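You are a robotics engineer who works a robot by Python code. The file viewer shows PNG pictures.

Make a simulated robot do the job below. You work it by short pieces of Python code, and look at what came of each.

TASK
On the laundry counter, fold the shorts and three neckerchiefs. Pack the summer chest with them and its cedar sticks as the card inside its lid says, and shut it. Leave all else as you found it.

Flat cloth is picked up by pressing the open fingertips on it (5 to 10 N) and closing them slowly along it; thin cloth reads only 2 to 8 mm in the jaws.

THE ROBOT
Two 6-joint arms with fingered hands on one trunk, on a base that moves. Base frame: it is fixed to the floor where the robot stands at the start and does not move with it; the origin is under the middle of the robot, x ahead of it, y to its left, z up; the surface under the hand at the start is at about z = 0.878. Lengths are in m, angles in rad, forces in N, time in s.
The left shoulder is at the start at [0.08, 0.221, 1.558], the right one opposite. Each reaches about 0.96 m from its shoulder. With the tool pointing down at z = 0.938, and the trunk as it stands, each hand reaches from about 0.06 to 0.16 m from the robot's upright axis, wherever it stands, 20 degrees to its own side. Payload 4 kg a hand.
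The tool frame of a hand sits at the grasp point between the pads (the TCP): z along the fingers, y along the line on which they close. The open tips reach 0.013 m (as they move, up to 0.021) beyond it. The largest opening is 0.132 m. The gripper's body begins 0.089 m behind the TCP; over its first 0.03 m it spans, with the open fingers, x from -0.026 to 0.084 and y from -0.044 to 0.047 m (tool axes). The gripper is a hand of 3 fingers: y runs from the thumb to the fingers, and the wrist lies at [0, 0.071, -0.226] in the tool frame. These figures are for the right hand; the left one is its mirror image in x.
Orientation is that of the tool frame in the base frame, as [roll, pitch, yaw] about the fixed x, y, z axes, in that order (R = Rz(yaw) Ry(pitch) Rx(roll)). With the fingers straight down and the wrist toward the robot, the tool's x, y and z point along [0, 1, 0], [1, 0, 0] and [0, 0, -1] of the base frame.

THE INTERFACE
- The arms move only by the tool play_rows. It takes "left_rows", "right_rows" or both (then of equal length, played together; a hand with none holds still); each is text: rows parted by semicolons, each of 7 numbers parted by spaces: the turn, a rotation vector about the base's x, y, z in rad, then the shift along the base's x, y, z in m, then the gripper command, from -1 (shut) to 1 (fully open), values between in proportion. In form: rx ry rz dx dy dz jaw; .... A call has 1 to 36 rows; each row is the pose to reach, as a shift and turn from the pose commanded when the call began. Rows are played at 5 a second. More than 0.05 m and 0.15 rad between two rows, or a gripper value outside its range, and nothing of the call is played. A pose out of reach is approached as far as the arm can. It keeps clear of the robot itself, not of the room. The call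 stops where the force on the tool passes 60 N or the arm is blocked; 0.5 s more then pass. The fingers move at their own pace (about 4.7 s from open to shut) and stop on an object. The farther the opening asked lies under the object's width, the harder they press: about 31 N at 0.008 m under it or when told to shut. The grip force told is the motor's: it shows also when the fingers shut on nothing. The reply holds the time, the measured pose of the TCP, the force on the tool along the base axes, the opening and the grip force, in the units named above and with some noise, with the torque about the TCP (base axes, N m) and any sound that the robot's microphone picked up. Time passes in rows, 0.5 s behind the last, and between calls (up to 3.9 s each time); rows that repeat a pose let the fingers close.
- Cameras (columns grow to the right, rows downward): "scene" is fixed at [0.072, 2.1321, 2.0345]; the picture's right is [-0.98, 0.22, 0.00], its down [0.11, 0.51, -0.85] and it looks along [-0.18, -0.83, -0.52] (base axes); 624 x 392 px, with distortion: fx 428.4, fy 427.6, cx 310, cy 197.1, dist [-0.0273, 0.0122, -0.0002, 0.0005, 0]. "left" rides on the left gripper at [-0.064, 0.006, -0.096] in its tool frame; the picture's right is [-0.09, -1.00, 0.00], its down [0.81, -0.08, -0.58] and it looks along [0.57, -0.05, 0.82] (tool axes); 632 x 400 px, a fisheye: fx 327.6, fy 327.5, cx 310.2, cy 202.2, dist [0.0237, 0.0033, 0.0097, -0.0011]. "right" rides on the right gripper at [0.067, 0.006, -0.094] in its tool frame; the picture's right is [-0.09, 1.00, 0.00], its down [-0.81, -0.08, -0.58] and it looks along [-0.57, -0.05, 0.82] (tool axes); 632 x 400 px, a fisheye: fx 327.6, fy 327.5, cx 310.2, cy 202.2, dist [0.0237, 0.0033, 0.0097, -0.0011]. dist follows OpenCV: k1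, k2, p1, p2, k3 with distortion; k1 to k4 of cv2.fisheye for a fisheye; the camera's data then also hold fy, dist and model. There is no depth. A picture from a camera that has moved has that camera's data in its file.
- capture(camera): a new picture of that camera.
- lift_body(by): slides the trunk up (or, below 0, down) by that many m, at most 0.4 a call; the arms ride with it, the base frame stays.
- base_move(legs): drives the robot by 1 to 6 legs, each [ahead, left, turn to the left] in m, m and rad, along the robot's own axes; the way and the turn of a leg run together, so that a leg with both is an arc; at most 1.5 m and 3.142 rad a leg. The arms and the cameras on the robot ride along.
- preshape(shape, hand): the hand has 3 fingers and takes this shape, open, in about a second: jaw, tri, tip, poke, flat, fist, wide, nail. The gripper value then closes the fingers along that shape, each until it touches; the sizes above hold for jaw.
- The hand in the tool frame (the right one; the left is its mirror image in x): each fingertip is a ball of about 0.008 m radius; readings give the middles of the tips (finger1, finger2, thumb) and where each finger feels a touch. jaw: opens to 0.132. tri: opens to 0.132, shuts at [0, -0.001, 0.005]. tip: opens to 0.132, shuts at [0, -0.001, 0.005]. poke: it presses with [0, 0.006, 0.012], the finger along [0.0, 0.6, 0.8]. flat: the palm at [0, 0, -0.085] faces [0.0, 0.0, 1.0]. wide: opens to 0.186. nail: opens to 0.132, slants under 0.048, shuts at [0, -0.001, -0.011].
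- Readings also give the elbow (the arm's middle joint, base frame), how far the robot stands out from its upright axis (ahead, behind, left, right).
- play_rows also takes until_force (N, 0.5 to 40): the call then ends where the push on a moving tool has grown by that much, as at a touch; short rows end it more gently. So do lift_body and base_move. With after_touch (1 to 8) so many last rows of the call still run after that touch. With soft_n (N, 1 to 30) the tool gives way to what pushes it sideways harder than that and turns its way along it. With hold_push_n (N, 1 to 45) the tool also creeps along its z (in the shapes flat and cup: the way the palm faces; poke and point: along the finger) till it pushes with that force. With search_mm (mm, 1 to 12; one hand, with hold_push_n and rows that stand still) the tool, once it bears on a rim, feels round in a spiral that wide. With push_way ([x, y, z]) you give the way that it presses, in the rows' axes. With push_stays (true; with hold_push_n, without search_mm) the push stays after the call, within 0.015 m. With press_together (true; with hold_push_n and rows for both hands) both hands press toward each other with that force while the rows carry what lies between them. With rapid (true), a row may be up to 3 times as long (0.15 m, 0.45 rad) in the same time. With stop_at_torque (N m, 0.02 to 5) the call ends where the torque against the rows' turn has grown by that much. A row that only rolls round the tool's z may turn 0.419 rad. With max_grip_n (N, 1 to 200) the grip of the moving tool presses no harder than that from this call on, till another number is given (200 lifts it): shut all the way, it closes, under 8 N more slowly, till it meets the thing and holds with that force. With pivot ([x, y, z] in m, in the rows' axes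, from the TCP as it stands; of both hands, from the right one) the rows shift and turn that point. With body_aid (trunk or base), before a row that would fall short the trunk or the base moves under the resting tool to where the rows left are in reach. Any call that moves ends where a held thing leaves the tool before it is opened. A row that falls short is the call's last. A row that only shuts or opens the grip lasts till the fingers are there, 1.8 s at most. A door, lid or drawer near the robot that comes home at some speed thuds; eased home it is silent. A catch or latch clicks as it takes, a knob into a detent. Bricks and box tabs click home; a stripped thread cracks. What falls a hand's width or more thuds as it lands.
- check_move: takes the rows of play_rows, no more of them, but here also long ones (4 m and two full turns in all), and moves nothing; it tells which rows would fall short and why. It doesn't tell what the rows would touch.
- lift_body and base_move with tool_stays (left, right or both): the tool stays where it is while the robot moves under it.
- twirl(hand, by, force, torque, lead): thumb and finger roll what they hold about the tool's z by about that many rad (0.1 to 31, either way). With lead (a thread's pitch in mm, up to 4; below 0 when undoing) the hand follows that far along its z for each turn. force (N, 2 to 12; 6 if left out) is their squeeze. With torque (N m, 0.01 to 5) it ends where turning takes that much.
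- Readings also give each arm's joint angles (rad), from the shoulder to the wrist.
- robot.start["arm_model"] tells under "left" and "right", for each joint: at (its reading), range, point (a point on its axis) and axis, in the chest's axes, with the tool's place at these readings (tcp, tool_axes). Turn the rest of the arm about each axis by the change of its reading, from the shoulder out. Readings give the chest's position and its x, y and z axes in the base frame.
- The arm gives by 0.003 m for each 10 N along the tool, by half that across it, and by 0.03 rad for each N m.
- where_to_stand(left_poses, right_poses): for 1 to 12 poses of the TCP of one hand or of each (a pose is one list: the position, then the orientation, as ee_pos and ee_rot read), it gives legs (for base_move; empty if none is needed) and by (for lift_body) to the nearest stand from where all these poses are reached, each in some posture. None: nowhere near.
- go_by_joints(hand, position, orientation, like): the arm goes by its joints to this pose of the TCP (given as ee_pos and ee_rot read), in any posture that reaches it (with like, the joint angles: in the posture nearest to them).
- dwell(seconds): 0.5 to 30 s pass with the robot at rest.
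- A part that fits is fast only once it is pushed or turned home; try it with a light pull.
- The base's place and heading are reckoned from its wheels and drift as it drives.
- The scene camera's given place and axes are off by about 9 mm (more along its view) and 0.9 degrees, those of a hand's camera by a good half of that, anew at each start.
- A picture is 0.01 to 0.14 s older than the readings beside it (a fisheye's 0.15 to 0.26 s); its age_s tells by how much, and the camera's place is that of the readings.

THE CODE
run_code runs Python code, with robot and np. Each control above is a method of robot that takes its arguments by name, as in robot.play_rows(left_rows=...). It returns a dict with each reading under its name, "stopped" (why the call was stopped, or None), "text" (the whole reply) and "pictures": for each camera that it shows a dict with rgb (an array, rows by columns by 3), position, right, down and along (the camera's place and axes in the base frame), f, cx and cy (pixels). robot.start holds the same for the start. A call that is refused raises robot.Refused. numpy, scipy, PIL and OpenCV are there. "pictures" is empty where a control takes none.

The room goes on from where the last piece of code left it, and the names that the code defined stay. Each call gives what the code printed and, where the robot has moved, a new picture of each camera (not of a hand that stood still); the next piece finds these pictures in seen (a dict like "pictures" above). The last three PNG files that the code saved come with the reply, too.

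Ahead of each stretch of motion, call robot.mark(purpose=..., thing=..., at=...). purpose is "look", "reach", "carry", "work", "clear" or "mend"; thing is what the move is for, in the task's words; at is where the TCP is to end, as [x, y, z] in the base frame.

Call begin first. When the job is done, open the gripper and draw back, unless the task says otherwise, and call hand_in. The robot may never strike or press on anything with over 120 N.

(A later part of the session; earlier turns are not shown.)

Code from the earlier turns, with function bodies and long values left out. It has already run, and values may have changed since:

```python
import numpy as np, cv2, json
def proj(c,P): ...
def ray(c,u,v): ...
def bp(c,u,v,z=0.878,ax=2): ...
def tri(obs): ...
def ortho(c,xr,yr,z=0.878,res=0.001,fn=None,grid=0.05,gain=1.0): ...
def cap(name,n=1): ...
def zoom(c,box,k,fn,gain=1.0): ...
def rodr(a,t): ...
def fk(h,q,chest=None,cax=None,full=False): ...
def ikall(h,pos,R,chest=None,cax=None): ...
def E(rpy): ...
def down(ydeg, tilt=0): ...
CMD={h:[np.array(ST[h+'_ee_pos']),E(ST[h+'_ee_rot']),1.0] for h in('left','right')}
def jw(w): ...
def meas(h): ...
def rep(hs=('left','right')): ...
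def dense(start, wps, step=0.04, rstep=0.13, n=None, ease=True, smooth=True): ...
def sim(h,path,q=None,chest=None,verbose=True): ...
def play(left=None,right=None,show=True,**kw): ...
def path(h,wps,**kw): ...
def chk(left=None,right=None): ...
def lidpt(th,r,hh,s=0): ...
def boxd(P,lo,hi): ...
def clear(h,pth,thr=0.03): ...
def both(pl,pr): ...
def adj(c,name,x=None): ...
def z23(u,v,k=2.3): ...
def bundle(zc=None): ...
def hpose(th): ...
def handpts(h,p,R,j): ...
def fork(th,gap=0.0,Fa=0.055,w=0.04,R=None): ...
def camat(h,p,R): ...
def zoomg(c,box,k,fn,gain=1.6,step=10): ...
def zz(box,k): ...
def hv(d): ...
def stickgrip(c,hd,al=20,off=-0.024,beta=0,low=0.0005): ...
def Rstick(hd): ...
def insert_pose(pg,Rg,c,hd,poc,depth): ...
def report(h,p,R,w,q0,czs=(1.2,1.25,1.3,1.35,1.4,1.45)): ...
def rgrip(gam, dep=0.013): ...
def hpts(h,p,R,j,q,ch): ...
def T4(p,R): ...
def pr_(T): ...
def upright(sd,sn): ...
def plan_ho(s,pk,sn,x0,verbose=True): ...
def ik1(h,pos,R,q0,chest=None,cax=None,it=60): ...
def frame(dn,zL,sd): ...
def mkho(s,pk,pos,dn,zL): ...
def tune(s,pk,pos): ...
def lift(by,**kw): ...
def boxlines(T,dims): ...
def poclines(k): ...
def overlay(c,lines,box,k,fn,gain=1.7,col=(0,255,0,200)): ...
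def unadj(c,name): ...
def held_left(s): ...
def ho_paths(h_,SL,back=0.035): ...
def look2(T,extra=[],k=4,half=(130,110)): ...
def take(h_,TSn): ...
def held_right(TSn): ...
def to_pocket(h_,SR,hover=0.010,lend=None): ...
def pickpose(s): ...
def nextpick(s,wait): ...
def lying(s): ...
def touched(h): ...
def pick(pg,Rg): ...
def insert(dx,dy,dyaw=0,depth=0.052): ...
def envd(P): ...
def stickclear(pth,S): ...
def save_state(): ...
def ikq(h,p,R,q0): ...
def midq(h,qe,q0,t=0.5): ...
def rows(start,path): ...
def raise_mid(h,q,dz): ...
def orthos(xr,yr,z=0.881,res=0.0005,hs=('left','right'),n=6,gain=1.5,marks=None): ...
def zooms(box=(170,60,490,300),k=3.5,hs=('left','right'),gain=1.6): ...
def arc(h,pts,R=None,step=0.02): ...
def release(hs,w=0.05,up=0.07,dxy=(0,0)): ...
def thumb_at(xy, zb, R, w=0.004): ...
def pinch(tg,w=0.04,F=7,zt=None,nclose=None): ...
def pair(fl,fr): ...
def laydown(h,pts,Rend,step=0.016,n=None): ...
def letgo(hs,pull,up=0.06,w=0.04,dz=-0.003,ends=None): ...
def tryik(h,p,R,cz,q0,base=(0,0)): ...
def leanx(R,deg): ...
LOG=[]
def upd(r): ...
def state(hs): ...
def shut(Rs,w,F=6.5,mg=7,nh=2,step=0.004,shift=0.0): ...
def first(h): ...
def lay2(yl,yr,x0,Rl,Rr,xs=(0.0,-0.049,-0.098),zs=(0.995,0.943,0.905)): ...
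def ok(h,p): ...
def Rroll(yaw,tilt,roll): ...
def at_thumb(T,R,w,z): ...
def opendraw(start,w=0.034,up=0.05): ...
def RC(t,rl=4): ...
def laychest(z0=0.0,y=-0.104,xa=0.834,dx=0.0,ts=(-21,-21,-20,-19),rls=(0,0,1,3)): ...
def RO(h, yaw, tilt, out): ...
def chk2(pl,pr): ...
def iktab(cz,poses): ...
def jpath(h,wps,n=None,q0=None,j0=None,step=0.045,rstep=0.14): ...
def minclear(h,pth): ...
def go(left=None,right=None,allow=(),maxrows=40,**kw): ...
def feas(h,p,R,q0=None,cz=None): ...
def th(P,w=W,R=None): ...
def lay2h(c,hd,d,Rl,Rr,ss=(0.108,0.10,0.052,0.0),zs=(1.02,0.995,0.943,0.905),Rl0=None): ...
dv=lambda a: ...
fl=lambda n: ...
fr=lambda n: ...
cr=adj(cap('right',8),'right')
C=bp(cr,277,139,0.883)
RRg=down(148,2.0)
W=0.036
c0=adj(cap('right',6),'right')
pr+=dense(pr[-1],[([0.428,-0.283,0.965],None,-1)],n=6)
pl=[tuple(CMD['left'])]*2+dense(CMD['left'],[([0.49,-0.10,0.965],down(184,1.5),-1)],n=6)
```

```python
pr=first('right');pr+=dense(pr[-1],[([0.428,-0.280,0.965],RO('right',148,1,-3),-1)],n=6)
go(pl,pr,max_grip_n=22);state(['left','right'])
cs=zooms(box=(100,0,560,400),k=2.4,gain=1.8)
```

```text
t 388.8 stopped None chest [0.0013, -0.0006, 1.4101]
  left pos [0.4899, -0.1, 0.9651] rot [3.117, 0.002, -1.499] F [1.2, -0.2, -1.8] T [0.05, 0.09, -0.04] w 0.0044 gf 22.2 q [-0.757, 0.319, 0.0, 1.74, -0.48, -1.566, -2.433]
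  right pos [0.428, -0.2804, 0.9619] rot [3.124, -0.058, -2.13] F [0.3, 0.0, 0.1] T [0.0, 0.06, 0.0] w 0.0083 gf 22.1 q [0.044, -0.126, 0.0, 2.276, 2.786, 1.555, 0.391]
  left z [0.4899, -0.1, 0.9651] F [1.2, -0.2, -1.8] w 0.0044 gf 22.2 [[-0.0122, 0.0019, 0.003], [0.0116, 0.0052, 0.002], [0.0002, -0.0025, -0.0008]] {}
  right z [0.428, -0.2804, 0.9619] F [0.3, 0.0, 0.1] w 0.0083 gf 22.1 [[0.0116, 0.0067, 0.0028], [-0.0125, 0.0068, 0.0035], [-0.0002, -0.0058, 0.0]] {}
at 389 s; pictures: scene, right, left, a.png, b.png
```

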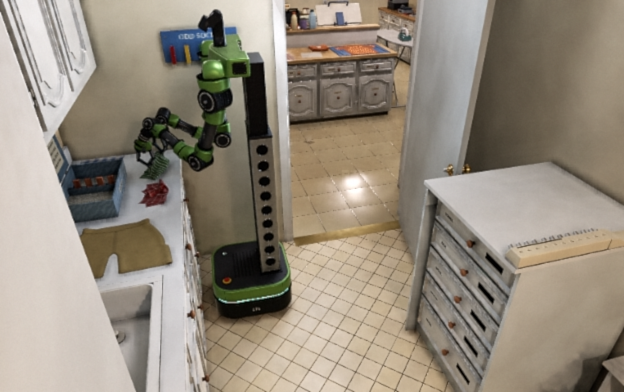

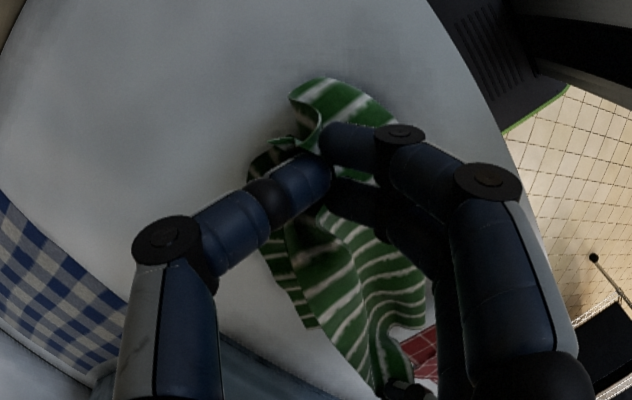

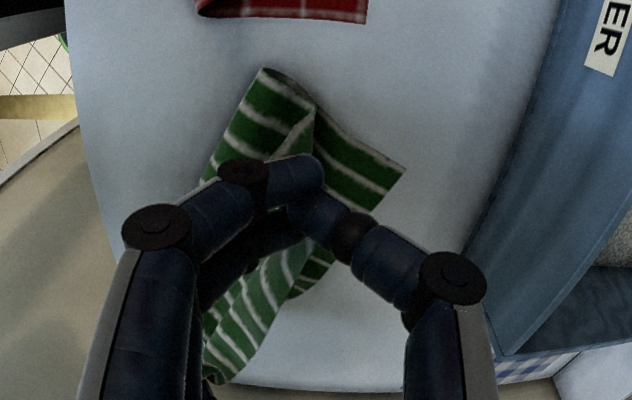

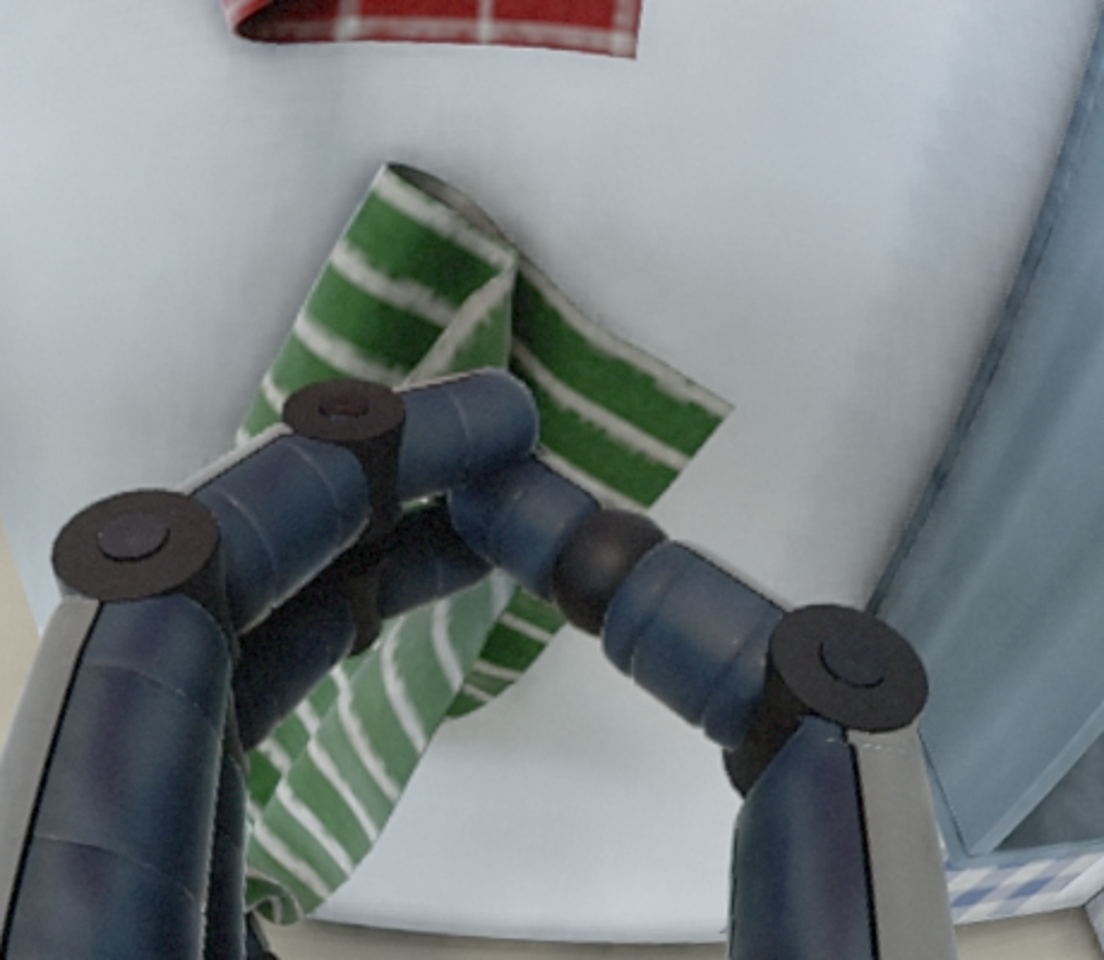

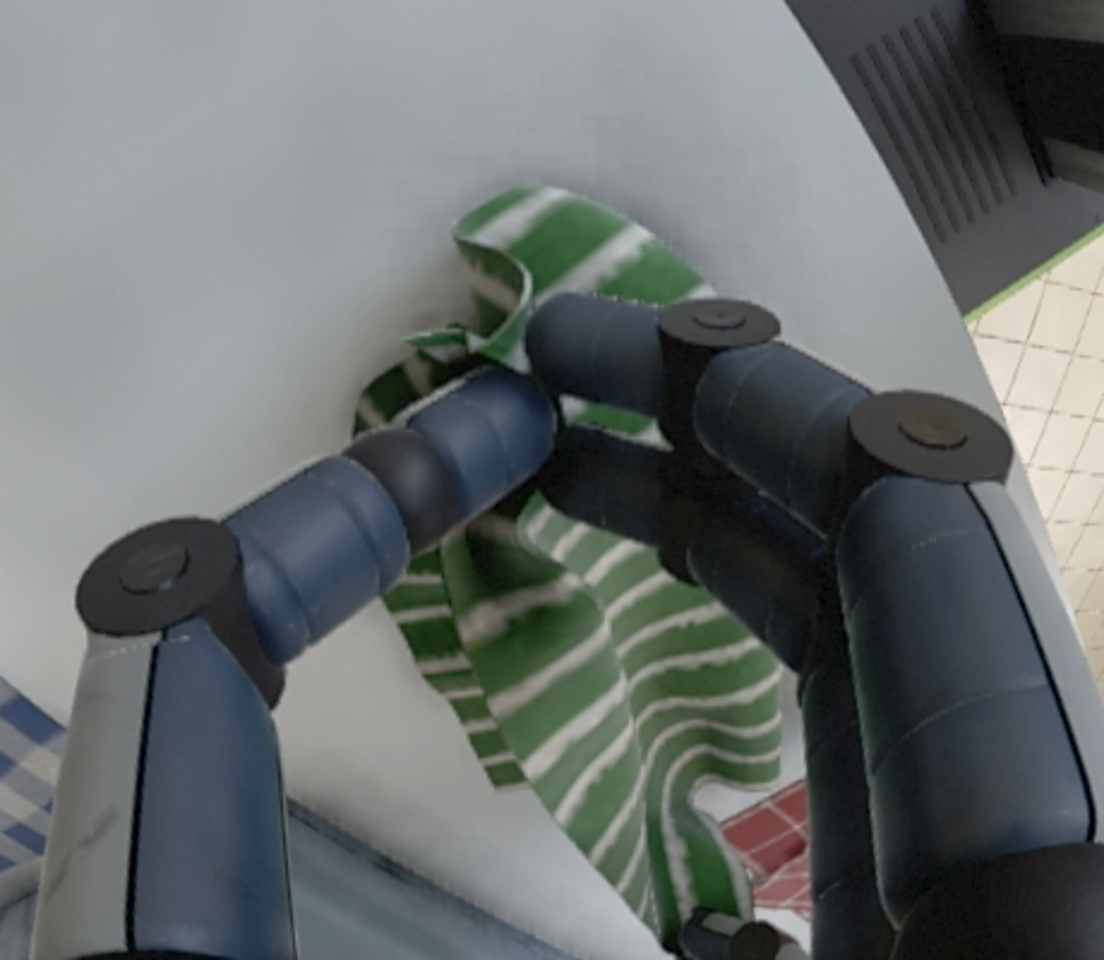

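```python
pr=path('right',[([0.45,-0.283,1.02],RO('right',148,-3,-3),-1),([0.50,-0.29,1.09],RO('right',150,-8,-3),-1)],n=9)
pl=path('left',[([0.50,-0.10,1.02],down(182,0),-1),([0.53,-0.102,1.09],down(182,-6),-1)],n=9)
both(pl,pr);go(pl,pr);state(['left','right'])
cs=zooms(box=(160,20,480,400),k=2.6,gain=1.8)
sc=cap('scene',12);zoom(sc,(110,115,180,185),13,'c.png',1.3);
```

```text
arms apart: (0.021, 8, (np.int64(13), np.int64(13)))
t 391.8 stopped None chest [0.0016, -0.0007, 1.4101]
  left pos [0.53, -0.1017, 1.0899] rot [-3.039, 0.002, -1.536] F [0.3, 0.2, -2.4] T [-0.01, -0.14, -0.07] w 0.0044 gf 22.2 q [-0.742, 0.49, 0.0, 1.85, -0.532, -1.688, -2.611]
  right pos [0.4995, -0.29, 1.0871] rot [-3.005, -0.055, -2.105] F [-0.1, 0.2, 0.2] T [-0.03, -0.01, 0.0] w 0.0083 gf 22.2 q [0.021, 0.18, 0.0, 2.328, 2.728, 1.74, 0.253]
  left z [0.53, -0.1017, 1.0899] F [0.3, 0.2, -2.4] w 0.0044 gf 22.2 [[-0.0122, 0.0019, 0.003], [0.0116, 0.0052, 0.002], [0.0002, -0.0025, -0.0008]] {}
  right z [0.4995, -0.29, 1.0871] F [-0.1, 0.2, 0.2] w 0.0083 gf 22.2 [[0.0116, 0.0067, 0.0028], [-0.0125, 0.0068, 0.0035], [-0.0002, -0.0058, 0.0]] {}
at 393 s; pictures: scene, right, left, a.png, b.png, c.png
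```

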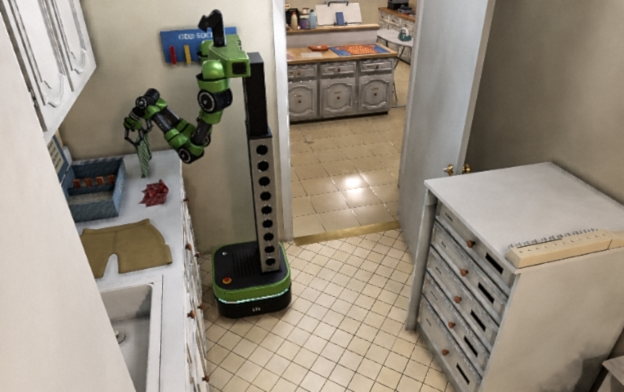

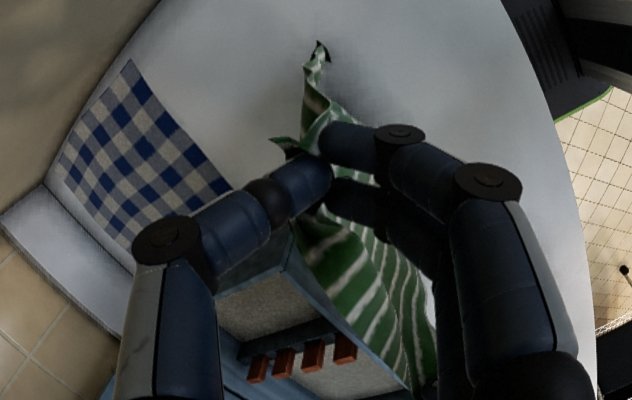

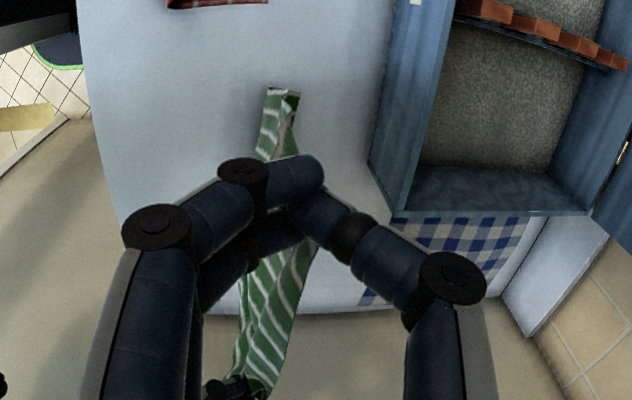

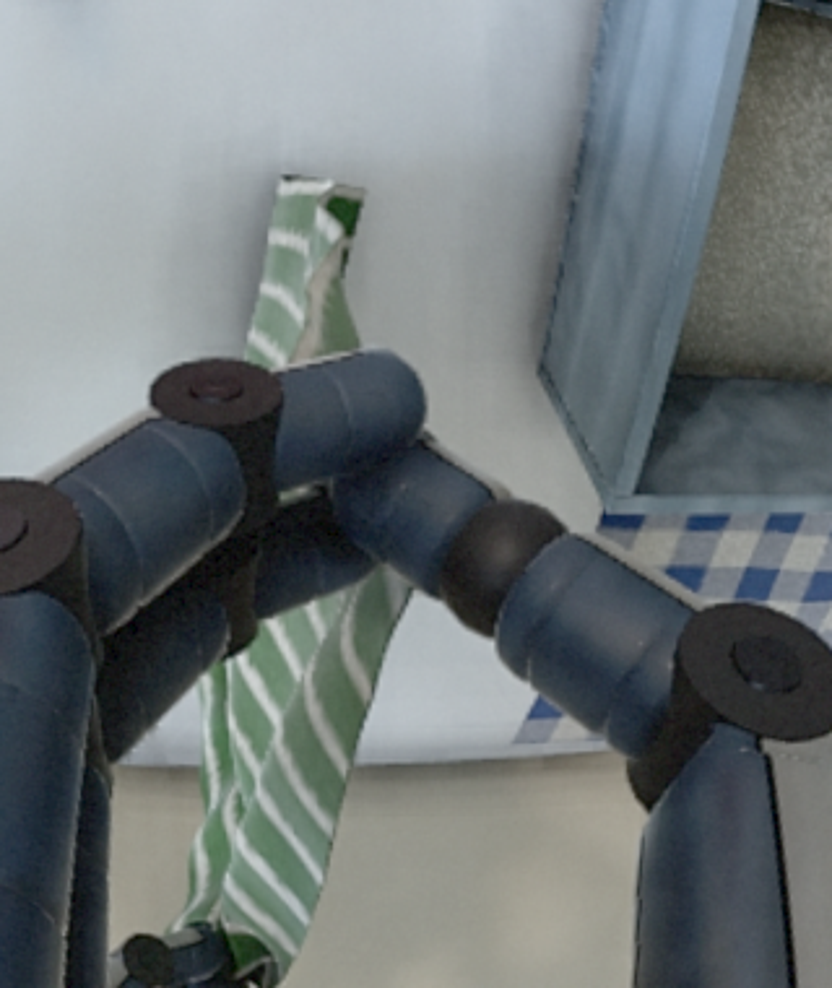

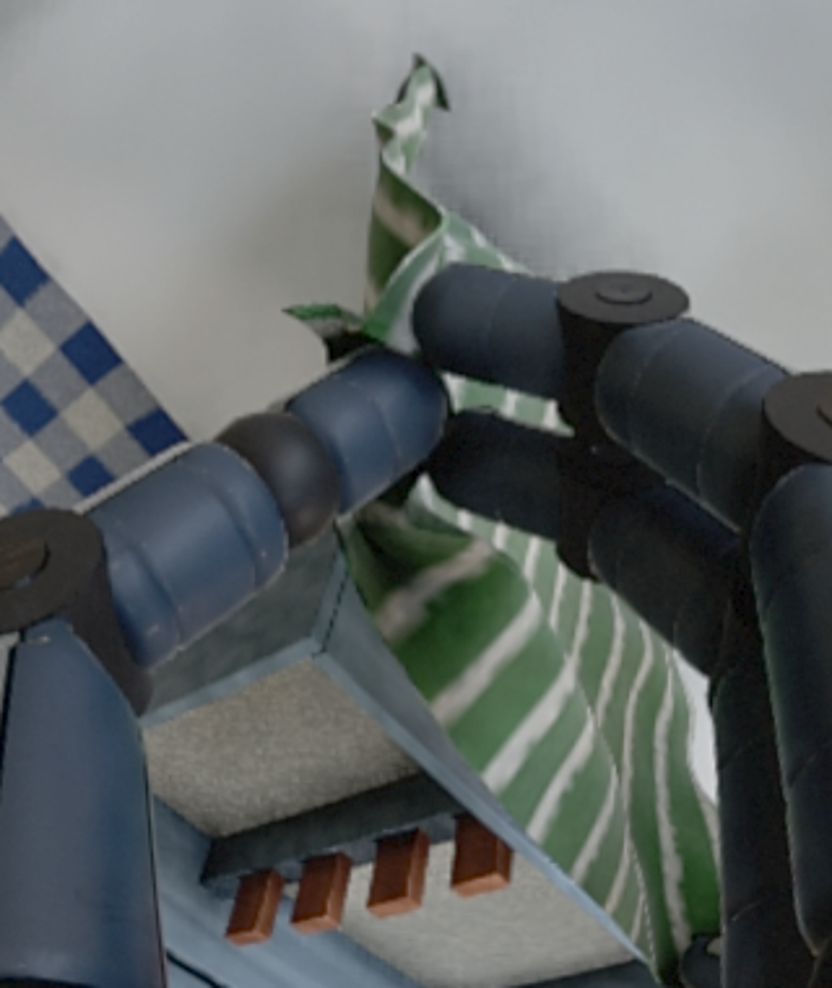

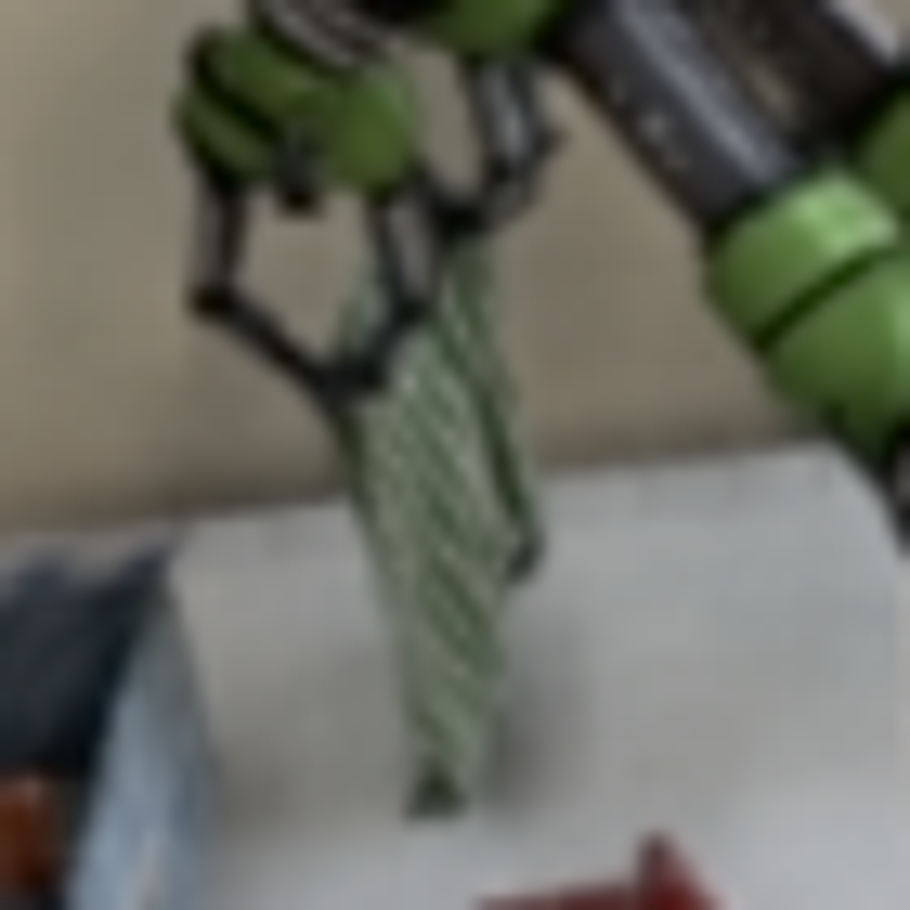

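```python
cl,cr=cs['left'],cs['right']
zoomg(cl,(245,70,325,170),9,'a.png',1.6,step=10);zoomg(cr,(280,25,360,125),9,'b.png',1.8,step=10)
print('L',[np.round(bp(cl,*u,0.883),3) for u in ((300,93),(268,88))]);print('R',[np.round(bp(cr,*u,0.883),3) for u in ((320,41),(332,61),(313,57))])
```

```text
L [array([ 0.546, -0.119,  0.883]), array([ 0.515, -0.117,  0.883])]
R [array([ 0.503, -0.329,  0.883]), array([ 0.505, -0.307,  0.883]), array([ 0.518, -0.32 ,  0.883])]
at 393 s; pictures: a.png, b.png
```

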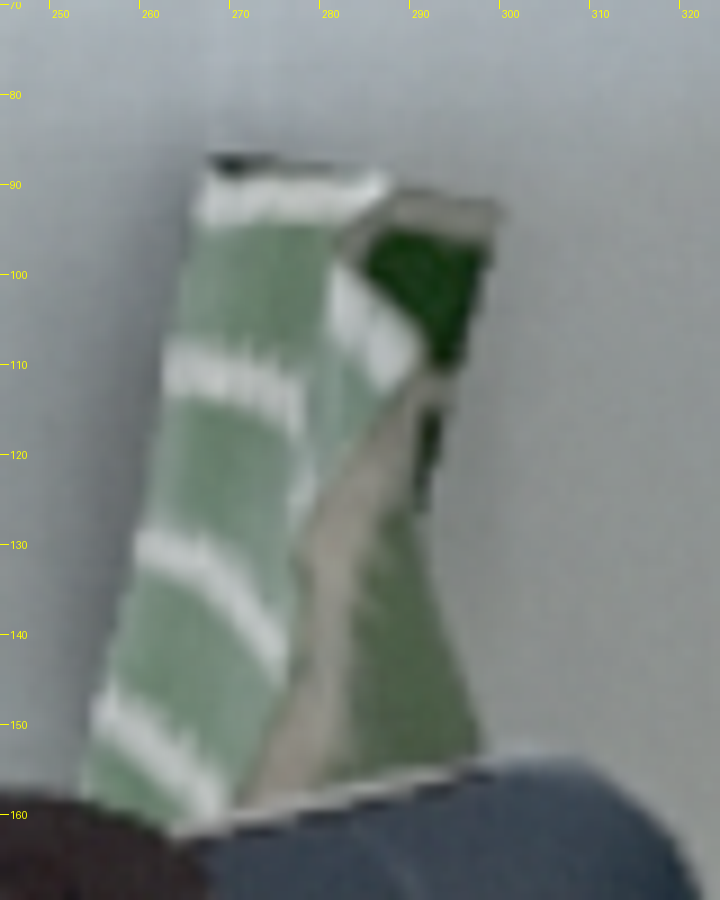

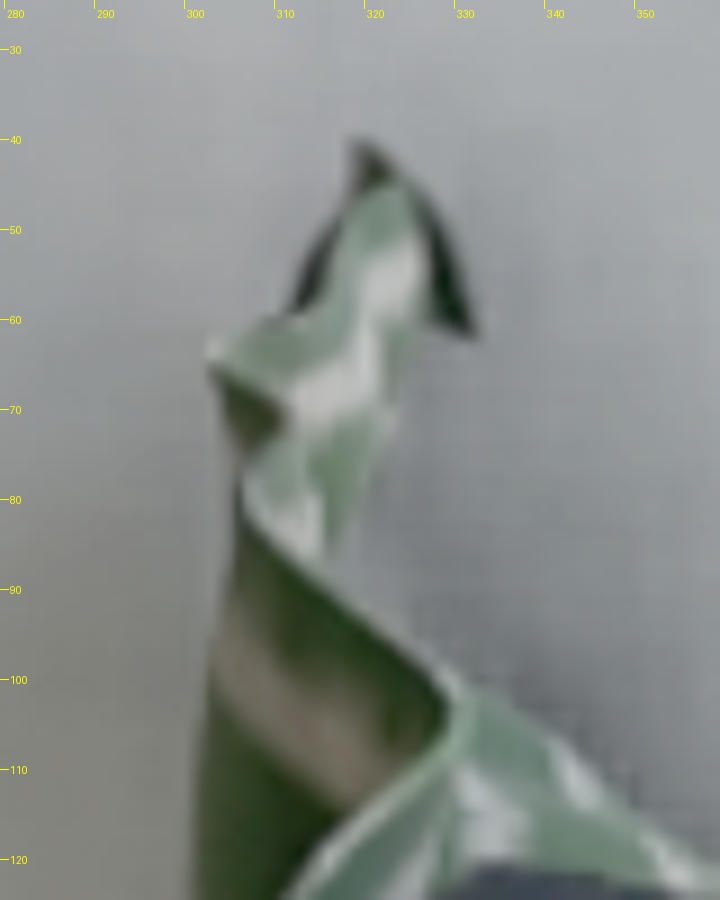

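```python
import inspect
state(['left','right'])
```

```text
  left z [0.53, -0.1017, 1.0899] F [0.3, 0.2, -2.4] w 0.0044 gf 22.2 [[-0.0122, 0.0019, 0.003], [0.0116, 0.0052, 0.002], [0.0002, -0.0025, -0.0008]] {}
  right z [0.4995, -0.29, 1.0871] F [-0.1, 0.2, 0.2] w 0.0083 gf 22.2 [[0.0116, 0.0067, 0.0028], [-0.0125, 0.0068, 0.0035], [-0.0002, -0.0058, 0.0]] {}
at 393 s; pictures: none, as the robot has not moved
```

```python
S=adj(cap('scene',6),'scene');zoom(S,(0,90,240,330),4,'c.png',1.3)
L=adj(cap('left',4),'left');Rr=adj(cap('right',4),'right')
zoom(L,(0,0,632,400),1.8,'a.png',1.4);zoom(Rr,(0,0,632,400),1.8,'b.png',1.4)
print(LOG[-3:] if isinstance(LOG,list) else None)
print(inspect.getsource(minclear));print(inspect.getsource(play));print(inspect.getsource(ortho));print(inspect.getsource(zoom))
```

```text
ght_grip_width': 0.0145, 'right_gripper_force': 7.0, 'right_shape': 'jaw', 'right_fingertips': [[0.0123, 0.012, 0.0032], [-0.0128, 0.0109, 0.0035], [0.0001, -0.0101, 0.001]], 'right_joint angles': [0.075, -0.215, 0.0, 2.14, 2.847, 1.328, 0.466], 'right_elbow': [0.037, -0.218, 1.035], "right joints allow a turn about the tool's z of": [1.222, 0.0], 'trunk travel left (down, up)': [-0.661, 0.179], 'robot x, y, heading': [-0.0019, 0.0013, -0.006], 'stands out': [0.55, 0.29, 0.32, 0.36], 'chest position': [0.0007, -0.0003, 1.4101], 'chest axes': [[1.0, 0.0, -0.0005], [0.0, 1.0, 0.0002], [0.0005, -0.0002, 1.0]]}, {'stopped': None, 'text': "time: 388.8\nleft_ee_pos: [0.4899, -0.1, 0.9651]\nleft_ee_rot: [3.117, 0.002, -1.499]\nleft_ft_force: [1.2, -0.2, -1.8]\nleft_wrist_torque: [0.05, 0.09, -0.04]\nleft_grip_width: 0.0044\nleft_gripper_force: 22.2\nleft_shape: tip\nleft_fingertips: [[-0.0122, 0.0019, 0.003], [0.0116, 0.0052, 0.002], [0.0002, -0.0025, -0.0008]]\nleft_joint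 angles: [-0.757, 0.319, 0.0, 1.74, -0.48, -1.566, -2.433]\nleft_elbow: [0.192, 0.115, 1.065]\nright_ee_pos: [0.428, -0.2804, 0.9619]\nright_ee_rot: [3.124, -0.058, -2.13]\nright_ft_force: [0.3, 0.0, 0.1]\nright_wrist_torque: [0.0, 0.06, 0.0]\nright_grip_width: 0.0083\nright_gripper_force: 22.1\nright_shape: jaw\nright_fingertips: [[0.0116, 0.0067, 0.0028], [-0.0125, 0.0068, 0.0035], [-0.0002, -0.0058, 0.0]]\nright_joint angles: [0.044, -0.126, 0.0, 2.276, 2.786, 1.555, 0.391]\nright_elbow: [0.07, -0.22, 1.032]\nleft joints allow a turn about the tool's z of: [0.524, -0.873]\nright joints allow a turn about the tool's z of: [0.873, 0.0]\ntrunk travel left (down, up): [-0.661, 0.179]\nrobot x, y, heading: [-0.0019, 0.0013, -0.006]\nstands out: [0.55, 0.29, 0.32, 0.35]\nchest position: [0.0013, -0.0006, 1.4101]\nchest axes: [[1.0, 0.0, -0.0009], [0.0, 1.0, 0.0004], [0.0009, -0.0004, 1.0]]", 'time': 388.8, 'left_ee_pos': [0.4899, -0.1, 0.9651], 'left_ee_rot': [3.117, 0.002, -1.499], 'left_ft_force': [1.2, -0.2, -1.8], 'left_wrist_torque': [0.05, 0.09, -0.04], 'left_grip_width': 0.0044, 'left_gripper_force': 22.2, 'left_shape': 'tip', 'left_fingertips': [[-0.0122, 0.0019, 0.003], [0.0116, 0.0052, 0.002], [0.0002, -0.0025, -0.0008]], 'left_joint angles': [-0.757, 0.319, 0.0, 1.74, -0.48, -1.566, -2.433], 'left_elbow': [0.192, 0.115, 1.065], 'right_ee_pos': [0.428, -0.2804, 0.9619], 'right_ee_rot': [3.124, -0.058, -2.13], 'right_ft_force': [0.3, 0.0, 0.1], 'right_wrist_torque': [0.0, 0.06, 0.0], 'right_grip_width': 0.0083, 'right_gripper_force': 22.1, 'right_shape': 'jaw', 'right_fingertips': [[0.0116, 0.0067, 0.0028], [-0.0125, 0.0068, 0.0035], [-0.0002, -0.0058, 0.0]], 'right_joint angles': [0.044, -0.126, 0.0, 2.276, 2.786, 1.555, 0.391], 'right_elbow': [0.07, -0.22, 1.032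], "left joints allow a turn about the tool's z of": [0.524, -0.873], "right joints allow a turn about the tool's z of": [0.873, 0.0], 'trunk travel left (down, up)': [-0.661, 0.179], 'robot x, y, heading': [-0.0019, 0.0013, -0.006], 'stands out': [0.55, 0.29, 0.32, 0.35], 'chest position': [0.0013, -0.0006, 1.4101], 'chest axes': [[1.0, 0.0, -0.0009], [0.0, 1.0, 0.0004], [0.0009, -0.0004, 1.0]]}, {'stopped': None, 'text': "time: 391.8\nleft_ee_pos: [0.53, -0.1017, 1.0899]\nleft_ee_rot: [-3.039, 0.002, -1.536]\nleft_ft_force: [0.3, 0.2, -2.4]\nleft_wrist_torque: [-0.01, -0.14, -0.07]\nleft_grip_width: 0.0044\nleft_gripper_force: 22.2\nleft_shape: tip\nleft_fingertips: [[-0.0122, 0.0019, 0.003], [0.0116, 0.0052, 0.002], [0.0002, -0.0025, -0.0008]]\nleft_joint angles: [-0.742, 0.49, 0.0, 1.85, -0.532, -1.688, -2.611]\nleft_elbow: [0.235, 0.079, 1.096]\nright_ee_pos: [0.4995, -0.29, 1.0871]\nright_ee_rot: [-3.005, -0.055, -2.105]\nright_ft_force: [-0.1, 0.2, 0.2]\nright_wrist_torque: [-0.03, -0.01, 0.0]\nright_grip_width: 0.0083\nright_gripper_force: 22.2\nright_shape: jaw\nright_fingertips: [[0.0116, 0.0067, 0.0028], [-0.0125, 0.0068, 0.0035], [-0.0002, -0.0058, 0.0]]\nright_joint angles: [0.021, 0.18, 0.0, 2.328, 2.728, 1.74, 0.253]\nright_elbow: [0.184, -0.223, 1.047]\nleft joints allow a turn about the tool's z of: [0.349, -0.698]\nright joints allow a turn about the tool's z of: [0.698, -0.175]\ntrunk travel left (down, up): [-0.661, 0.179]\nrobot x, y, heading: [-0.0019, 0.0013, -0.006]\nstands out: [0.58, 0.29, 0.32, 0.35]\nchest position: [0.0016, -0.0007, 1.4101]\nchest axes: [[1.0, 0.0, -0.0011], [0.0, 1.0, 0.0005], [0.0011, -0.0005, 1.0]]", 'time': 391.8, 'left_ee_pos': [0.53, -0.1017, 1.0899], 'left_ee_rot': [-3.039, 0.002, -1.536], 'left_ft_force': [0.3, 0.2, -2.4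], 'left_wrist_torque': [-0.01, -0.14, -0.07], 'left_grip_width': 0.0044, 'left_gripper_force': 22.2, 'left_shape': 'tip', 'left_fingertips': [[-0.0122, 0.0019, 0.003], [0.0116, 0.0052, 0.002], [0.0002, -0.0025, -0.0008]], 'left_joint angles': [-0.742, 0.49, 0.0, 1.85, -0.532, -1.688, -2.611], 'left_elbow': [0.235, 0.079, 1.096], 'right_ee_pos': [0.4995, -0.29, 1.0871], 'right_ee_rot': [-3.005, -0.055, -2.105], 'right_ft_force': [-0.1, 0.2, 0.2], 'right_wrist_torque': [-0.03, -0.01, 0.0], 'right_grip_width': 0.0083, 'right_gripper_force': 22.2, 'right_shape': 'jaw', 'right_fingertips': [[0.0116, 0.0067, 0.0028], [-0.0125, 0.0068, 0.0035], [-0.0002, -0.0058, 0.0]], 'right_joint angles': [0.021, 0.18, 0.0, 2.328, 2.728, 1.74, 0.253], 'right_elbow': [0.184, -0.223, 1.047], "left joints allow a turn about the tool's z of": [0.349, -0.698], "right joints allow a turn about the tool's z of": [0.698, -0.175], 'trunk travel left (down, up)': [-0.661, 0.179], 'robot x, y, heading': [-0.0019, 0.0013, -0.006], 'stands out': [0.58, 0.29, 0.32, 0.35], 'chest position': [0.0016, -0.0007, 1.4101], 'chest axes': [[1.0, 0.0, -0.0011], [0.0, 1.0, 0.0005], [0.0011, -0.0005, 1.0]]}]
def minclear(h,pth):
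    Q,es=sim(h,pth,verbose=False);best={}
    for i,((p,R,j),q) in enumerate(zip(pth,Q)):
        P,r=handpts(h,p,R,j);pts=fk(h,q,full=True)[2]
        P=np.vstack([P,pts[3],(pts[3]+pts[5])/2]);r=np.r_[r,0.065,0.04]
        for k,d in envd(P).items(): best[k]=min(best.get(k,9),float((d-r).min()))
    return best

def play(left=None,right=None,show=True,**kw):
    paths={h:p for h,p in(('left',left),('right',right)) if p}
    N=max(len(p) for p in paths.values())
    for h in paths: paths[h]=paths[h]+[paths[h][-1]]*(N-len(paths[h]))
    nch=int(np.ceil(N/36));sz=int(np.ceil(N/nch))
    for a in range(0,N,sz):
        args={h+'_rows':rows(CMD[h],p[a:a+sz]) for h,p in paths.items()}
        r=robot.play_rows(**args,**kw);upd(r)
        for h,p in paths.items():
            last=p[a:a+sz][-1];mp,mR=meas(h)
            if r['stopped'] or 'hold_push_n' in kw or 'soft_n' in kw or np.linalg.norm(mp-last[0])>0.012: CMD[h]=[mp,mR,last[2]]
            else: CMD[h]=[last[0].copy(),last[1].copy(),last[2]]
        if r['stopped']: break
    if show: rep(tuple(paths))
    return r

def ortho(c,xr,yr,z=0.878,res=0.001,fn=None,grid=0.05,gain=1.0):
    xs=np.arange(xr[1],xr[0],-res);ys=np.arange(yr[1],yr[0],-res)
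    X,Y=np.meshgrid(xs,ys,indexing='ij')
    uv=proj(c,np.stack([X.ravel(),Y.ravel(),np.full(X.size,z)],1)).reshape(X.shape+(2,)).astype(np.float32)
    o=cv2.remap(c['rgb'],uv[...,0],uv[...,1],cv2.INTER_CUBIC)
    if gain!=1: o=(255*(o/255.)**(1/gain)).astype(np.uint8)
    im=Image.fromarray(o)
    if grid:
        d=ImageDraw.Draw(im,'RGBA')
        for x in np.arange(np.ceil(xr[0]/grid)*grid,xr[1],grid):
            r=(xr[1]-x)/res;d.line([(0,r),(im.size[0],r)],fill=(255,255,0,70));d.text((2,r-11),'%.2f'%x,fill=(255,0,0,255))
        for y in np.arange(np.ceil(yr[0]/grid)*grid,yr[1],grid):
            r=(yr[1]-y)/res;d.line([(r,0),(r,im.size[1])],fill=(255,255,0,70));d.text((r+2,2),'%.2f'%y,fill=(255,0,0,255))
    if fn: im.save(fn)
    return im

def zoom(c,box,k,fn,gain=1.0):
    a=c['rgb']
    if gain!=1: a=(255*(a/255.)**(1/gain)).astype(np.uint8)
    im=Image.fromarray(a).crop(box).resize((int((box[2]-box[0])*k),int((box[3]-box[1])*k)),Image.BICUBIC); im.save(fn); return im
at 397 s; pictures: c.png, a.png, b.png
```

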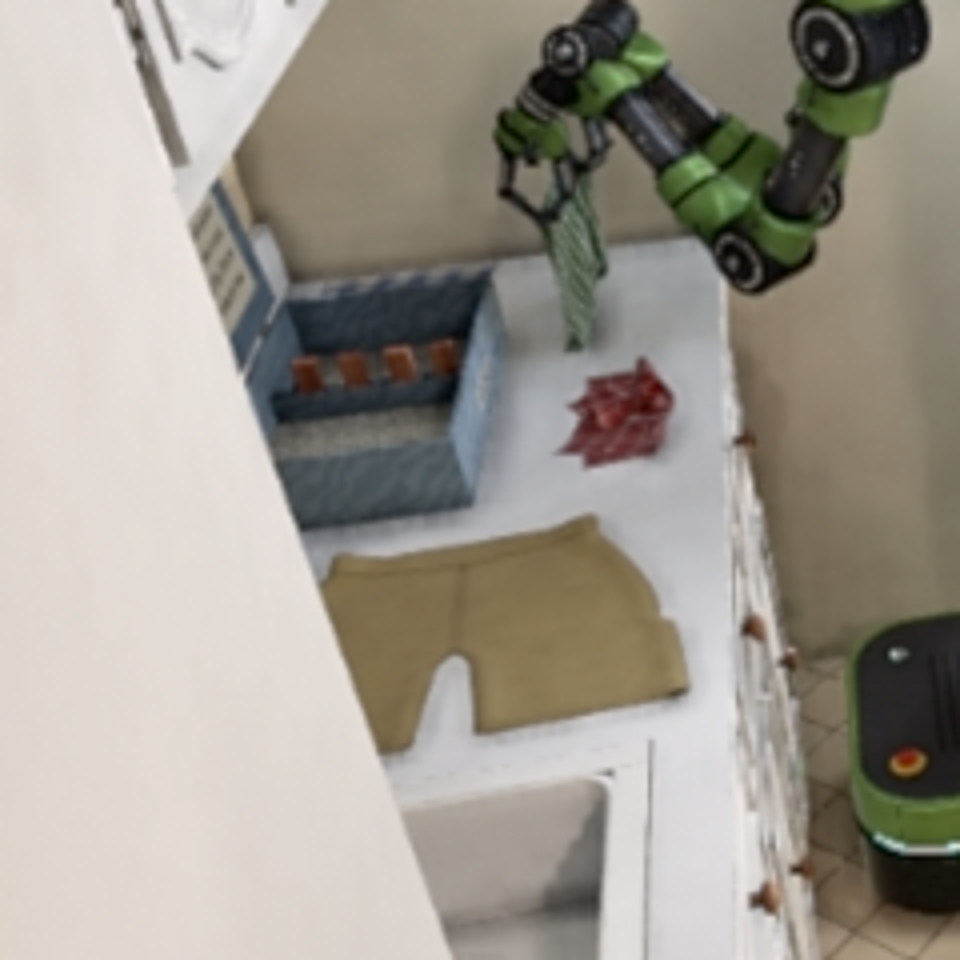

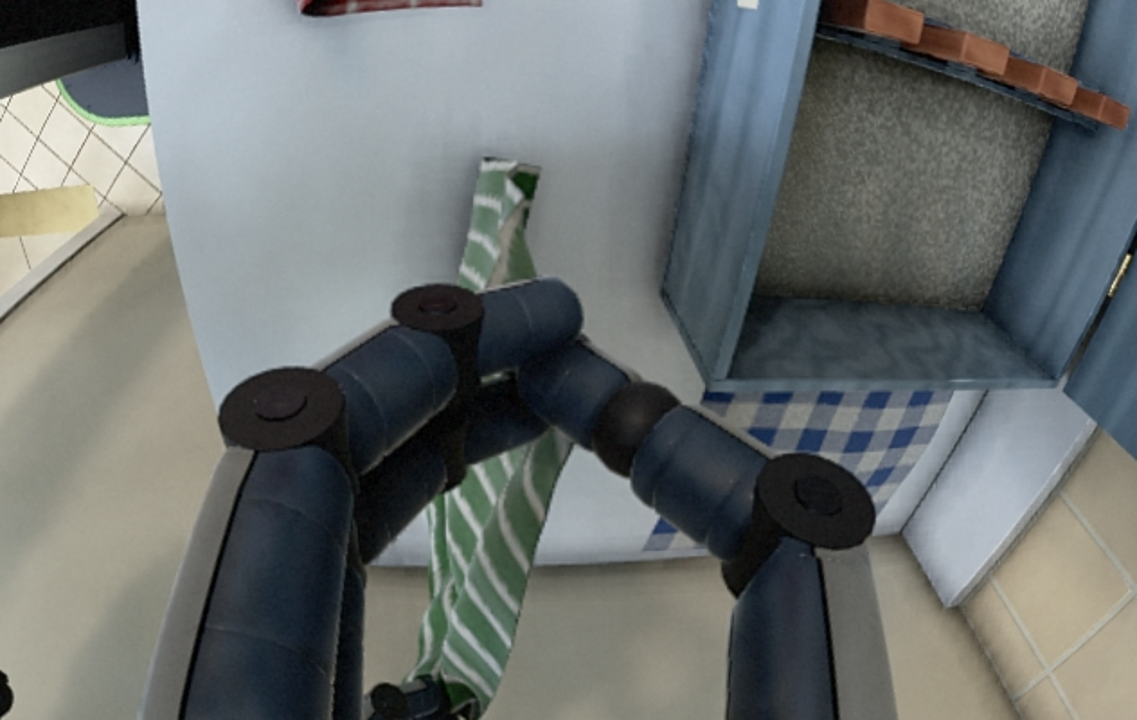

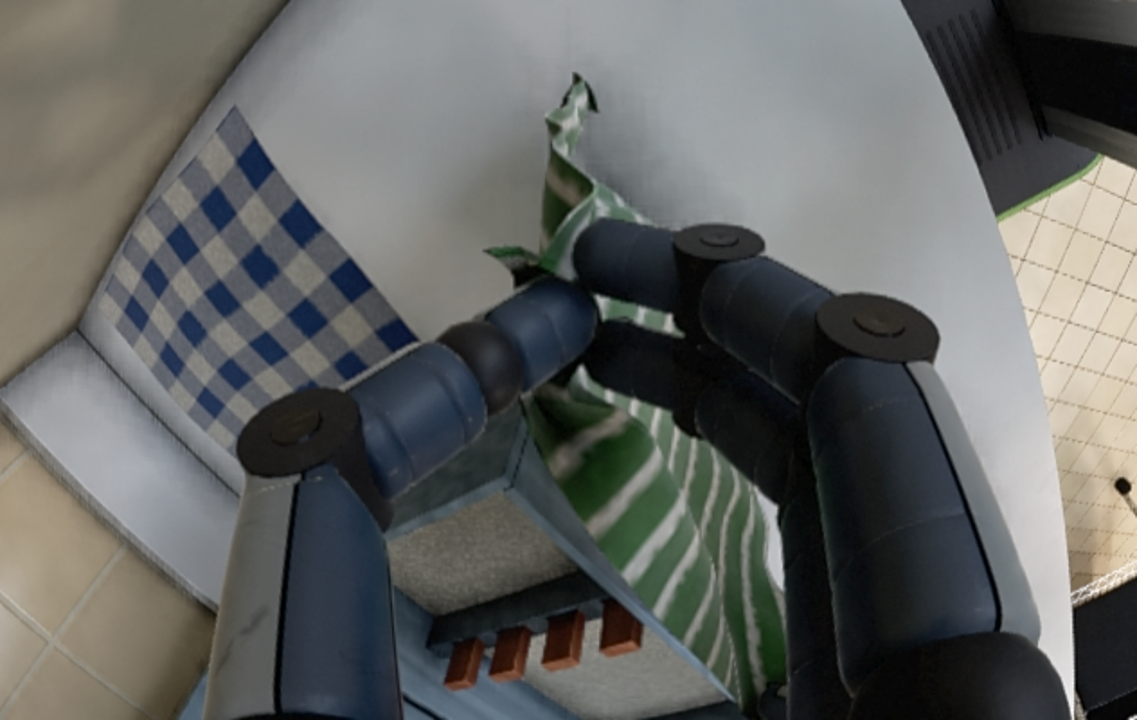

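```python
u=np.array([np.cos(np.radians(171)),np.sin(np.radians(171))])
HL=np.array([0.545,-0.104]);HR=np.array([0.515,-0.292])
PL=lambda s,z:np.r_[HL+u*s,z];PR=lambda s,z:np.r_[HR+u*s,z]
Rl0,Rr0=CMD['left'][1],CMD['right'][1]
Rl1=down(180,-4);Rr1=RO('right',150,-6,-3)
fl=lambda n:path('left',[(PL(0,1.125),Rl0,-1),(PL(0.022,1.108),Rl0,-1),(PL(0.07,1.058),Rl1,-1),(PL(0.122,1.005),Rl1,-1)],step=0.014,n=n)
fr=lambda n:path('right',[(PR(0,1.118),Rr0,-1),(PR(0.022,1.10),Rr0,-1),(PR(0.07,1.05),Rr1,-1),(PR(0.122,0.997),Rr1,-1)],step=0.014,n=n)
pl,pr=pair(fl,fr);print(len(pl));both(pl,pr)
robot.mark(purpose='work',thing='green neckerchief',at=list(pl[-1][0]))
go(pl,pr)
o=zooms((0,0,632,400),1.8)
S=adj(cap('scene',6),'scene');zoom(S,(100,110,200,210),8,'c.png',1.3)
```

```text
16
   arms apart: (0.021, 0, (np.int64(13), np.int64(13)))
t 401.3 stopped None chest [0.0008, -0.0005, 1.4101]
  left pos [0.4245, -0.0847, 1.005] rot [-3.07, 0.0, -1.571] F [0.8, -0.2, -1.5] T [0.06, -0.02, -0.04] w 0.0044 gf 21.9 q [-0.871, 0.18, 0.0, 2.044, -0.564, -1.649, -2.485]
  right pos [0.3925, -0.2724, 0.9942] rot [-3.035, -0.052, -2.103] F [0.4, 0.0, 0.3] T [0.0, 0.08, 0.0] w 0.0083 gf 22.4 q [-0.028, -0.264, 0.0, 2.471, 2.712, 1.506, 0.408]
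at 402 s; pictures: scene, right, left, a.png, b.png, c.png
```

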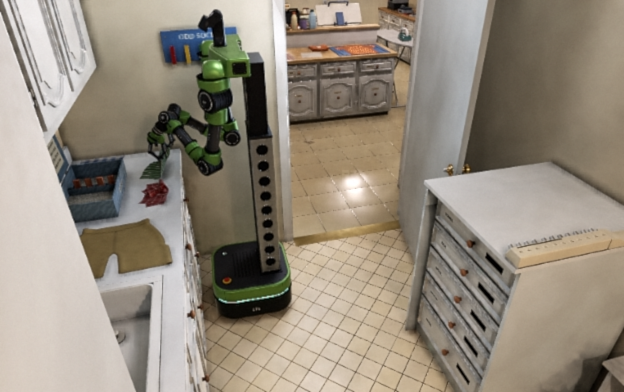

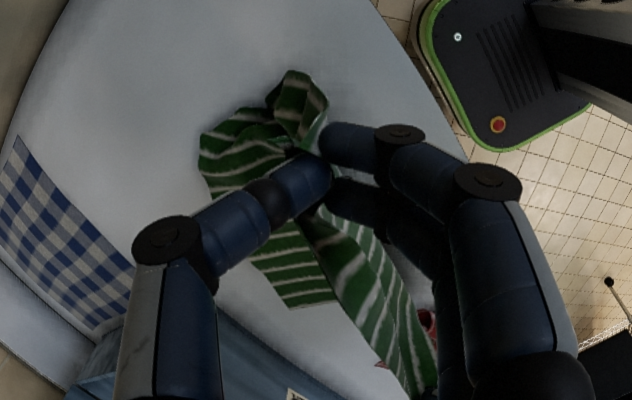

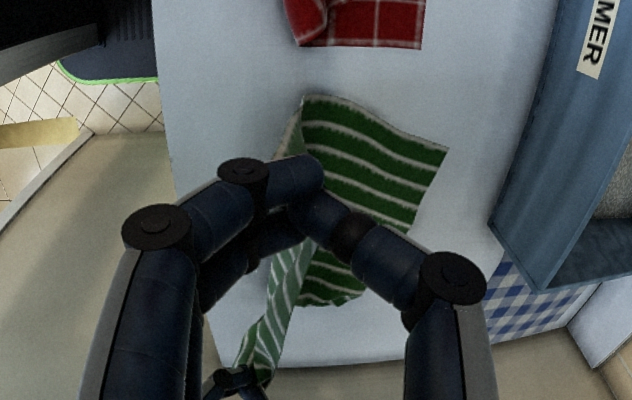

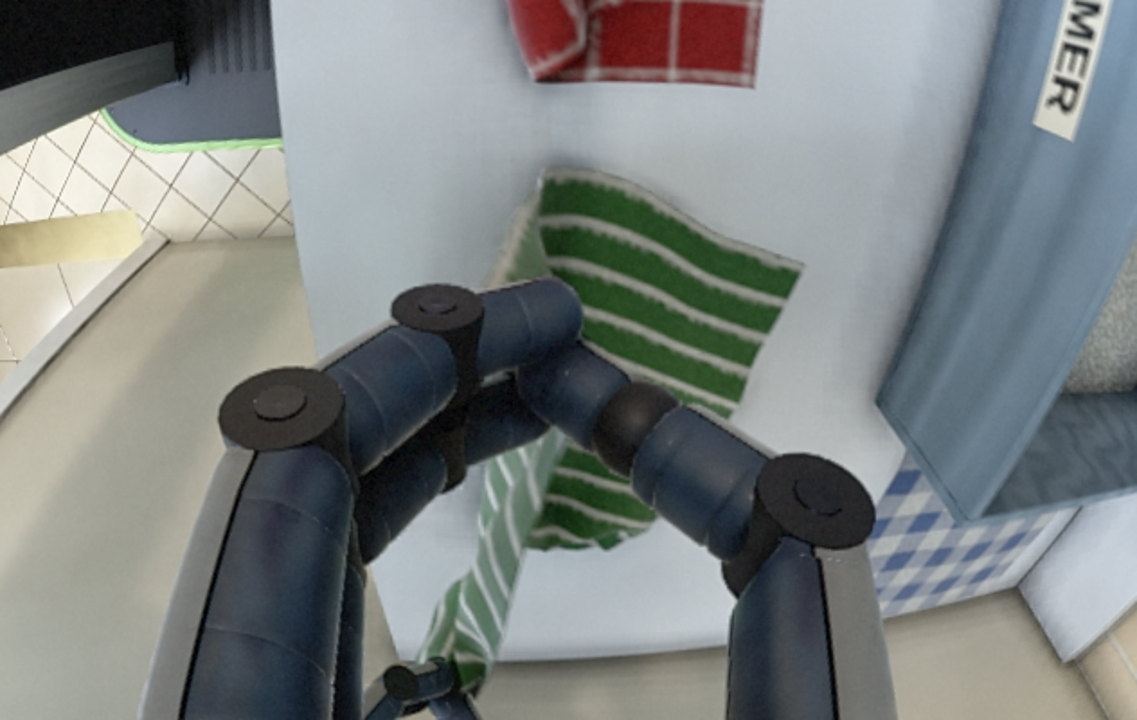

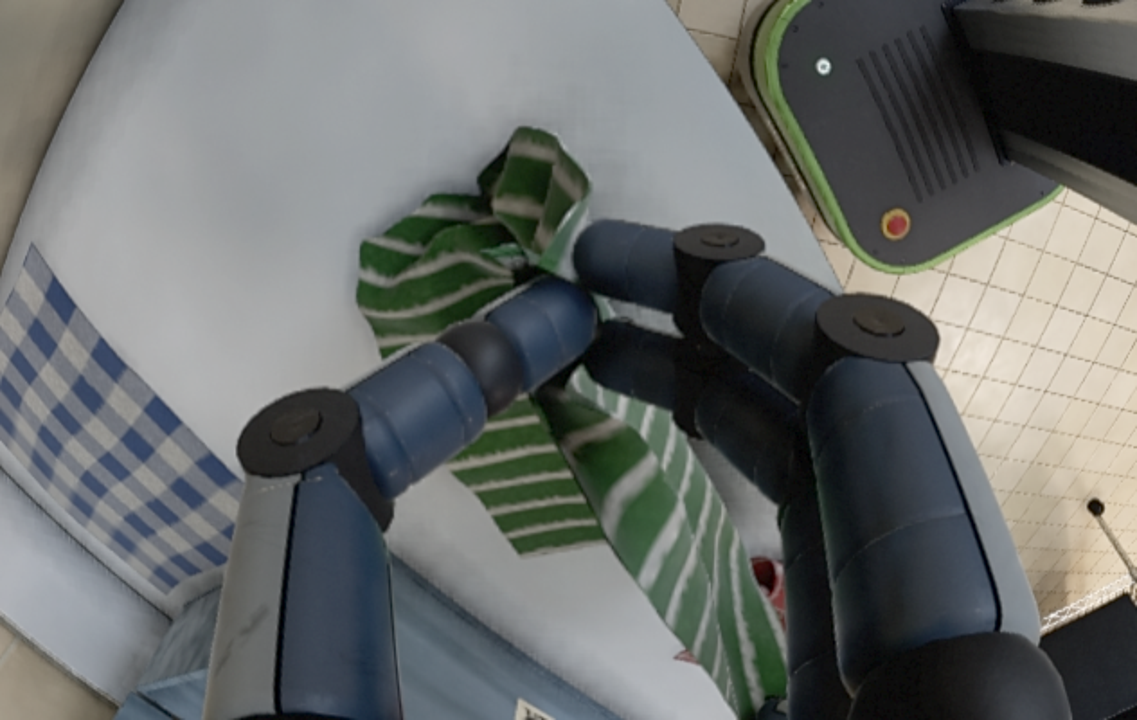

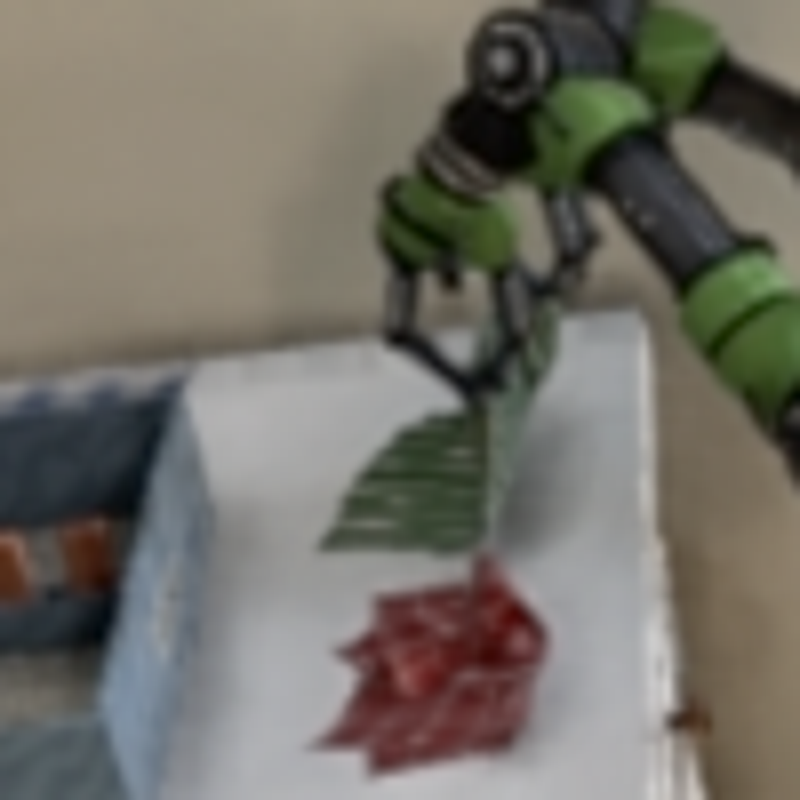

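```python
o=orthos((0.34,0.60),(-0.40,-0.03),z=0.883,res=0.0004)
zoom(o['right'],(180,50,360,230),5,'c.png',1.6)
```

```text
at 407 s; pictures: a.png, b.png, c.png
```

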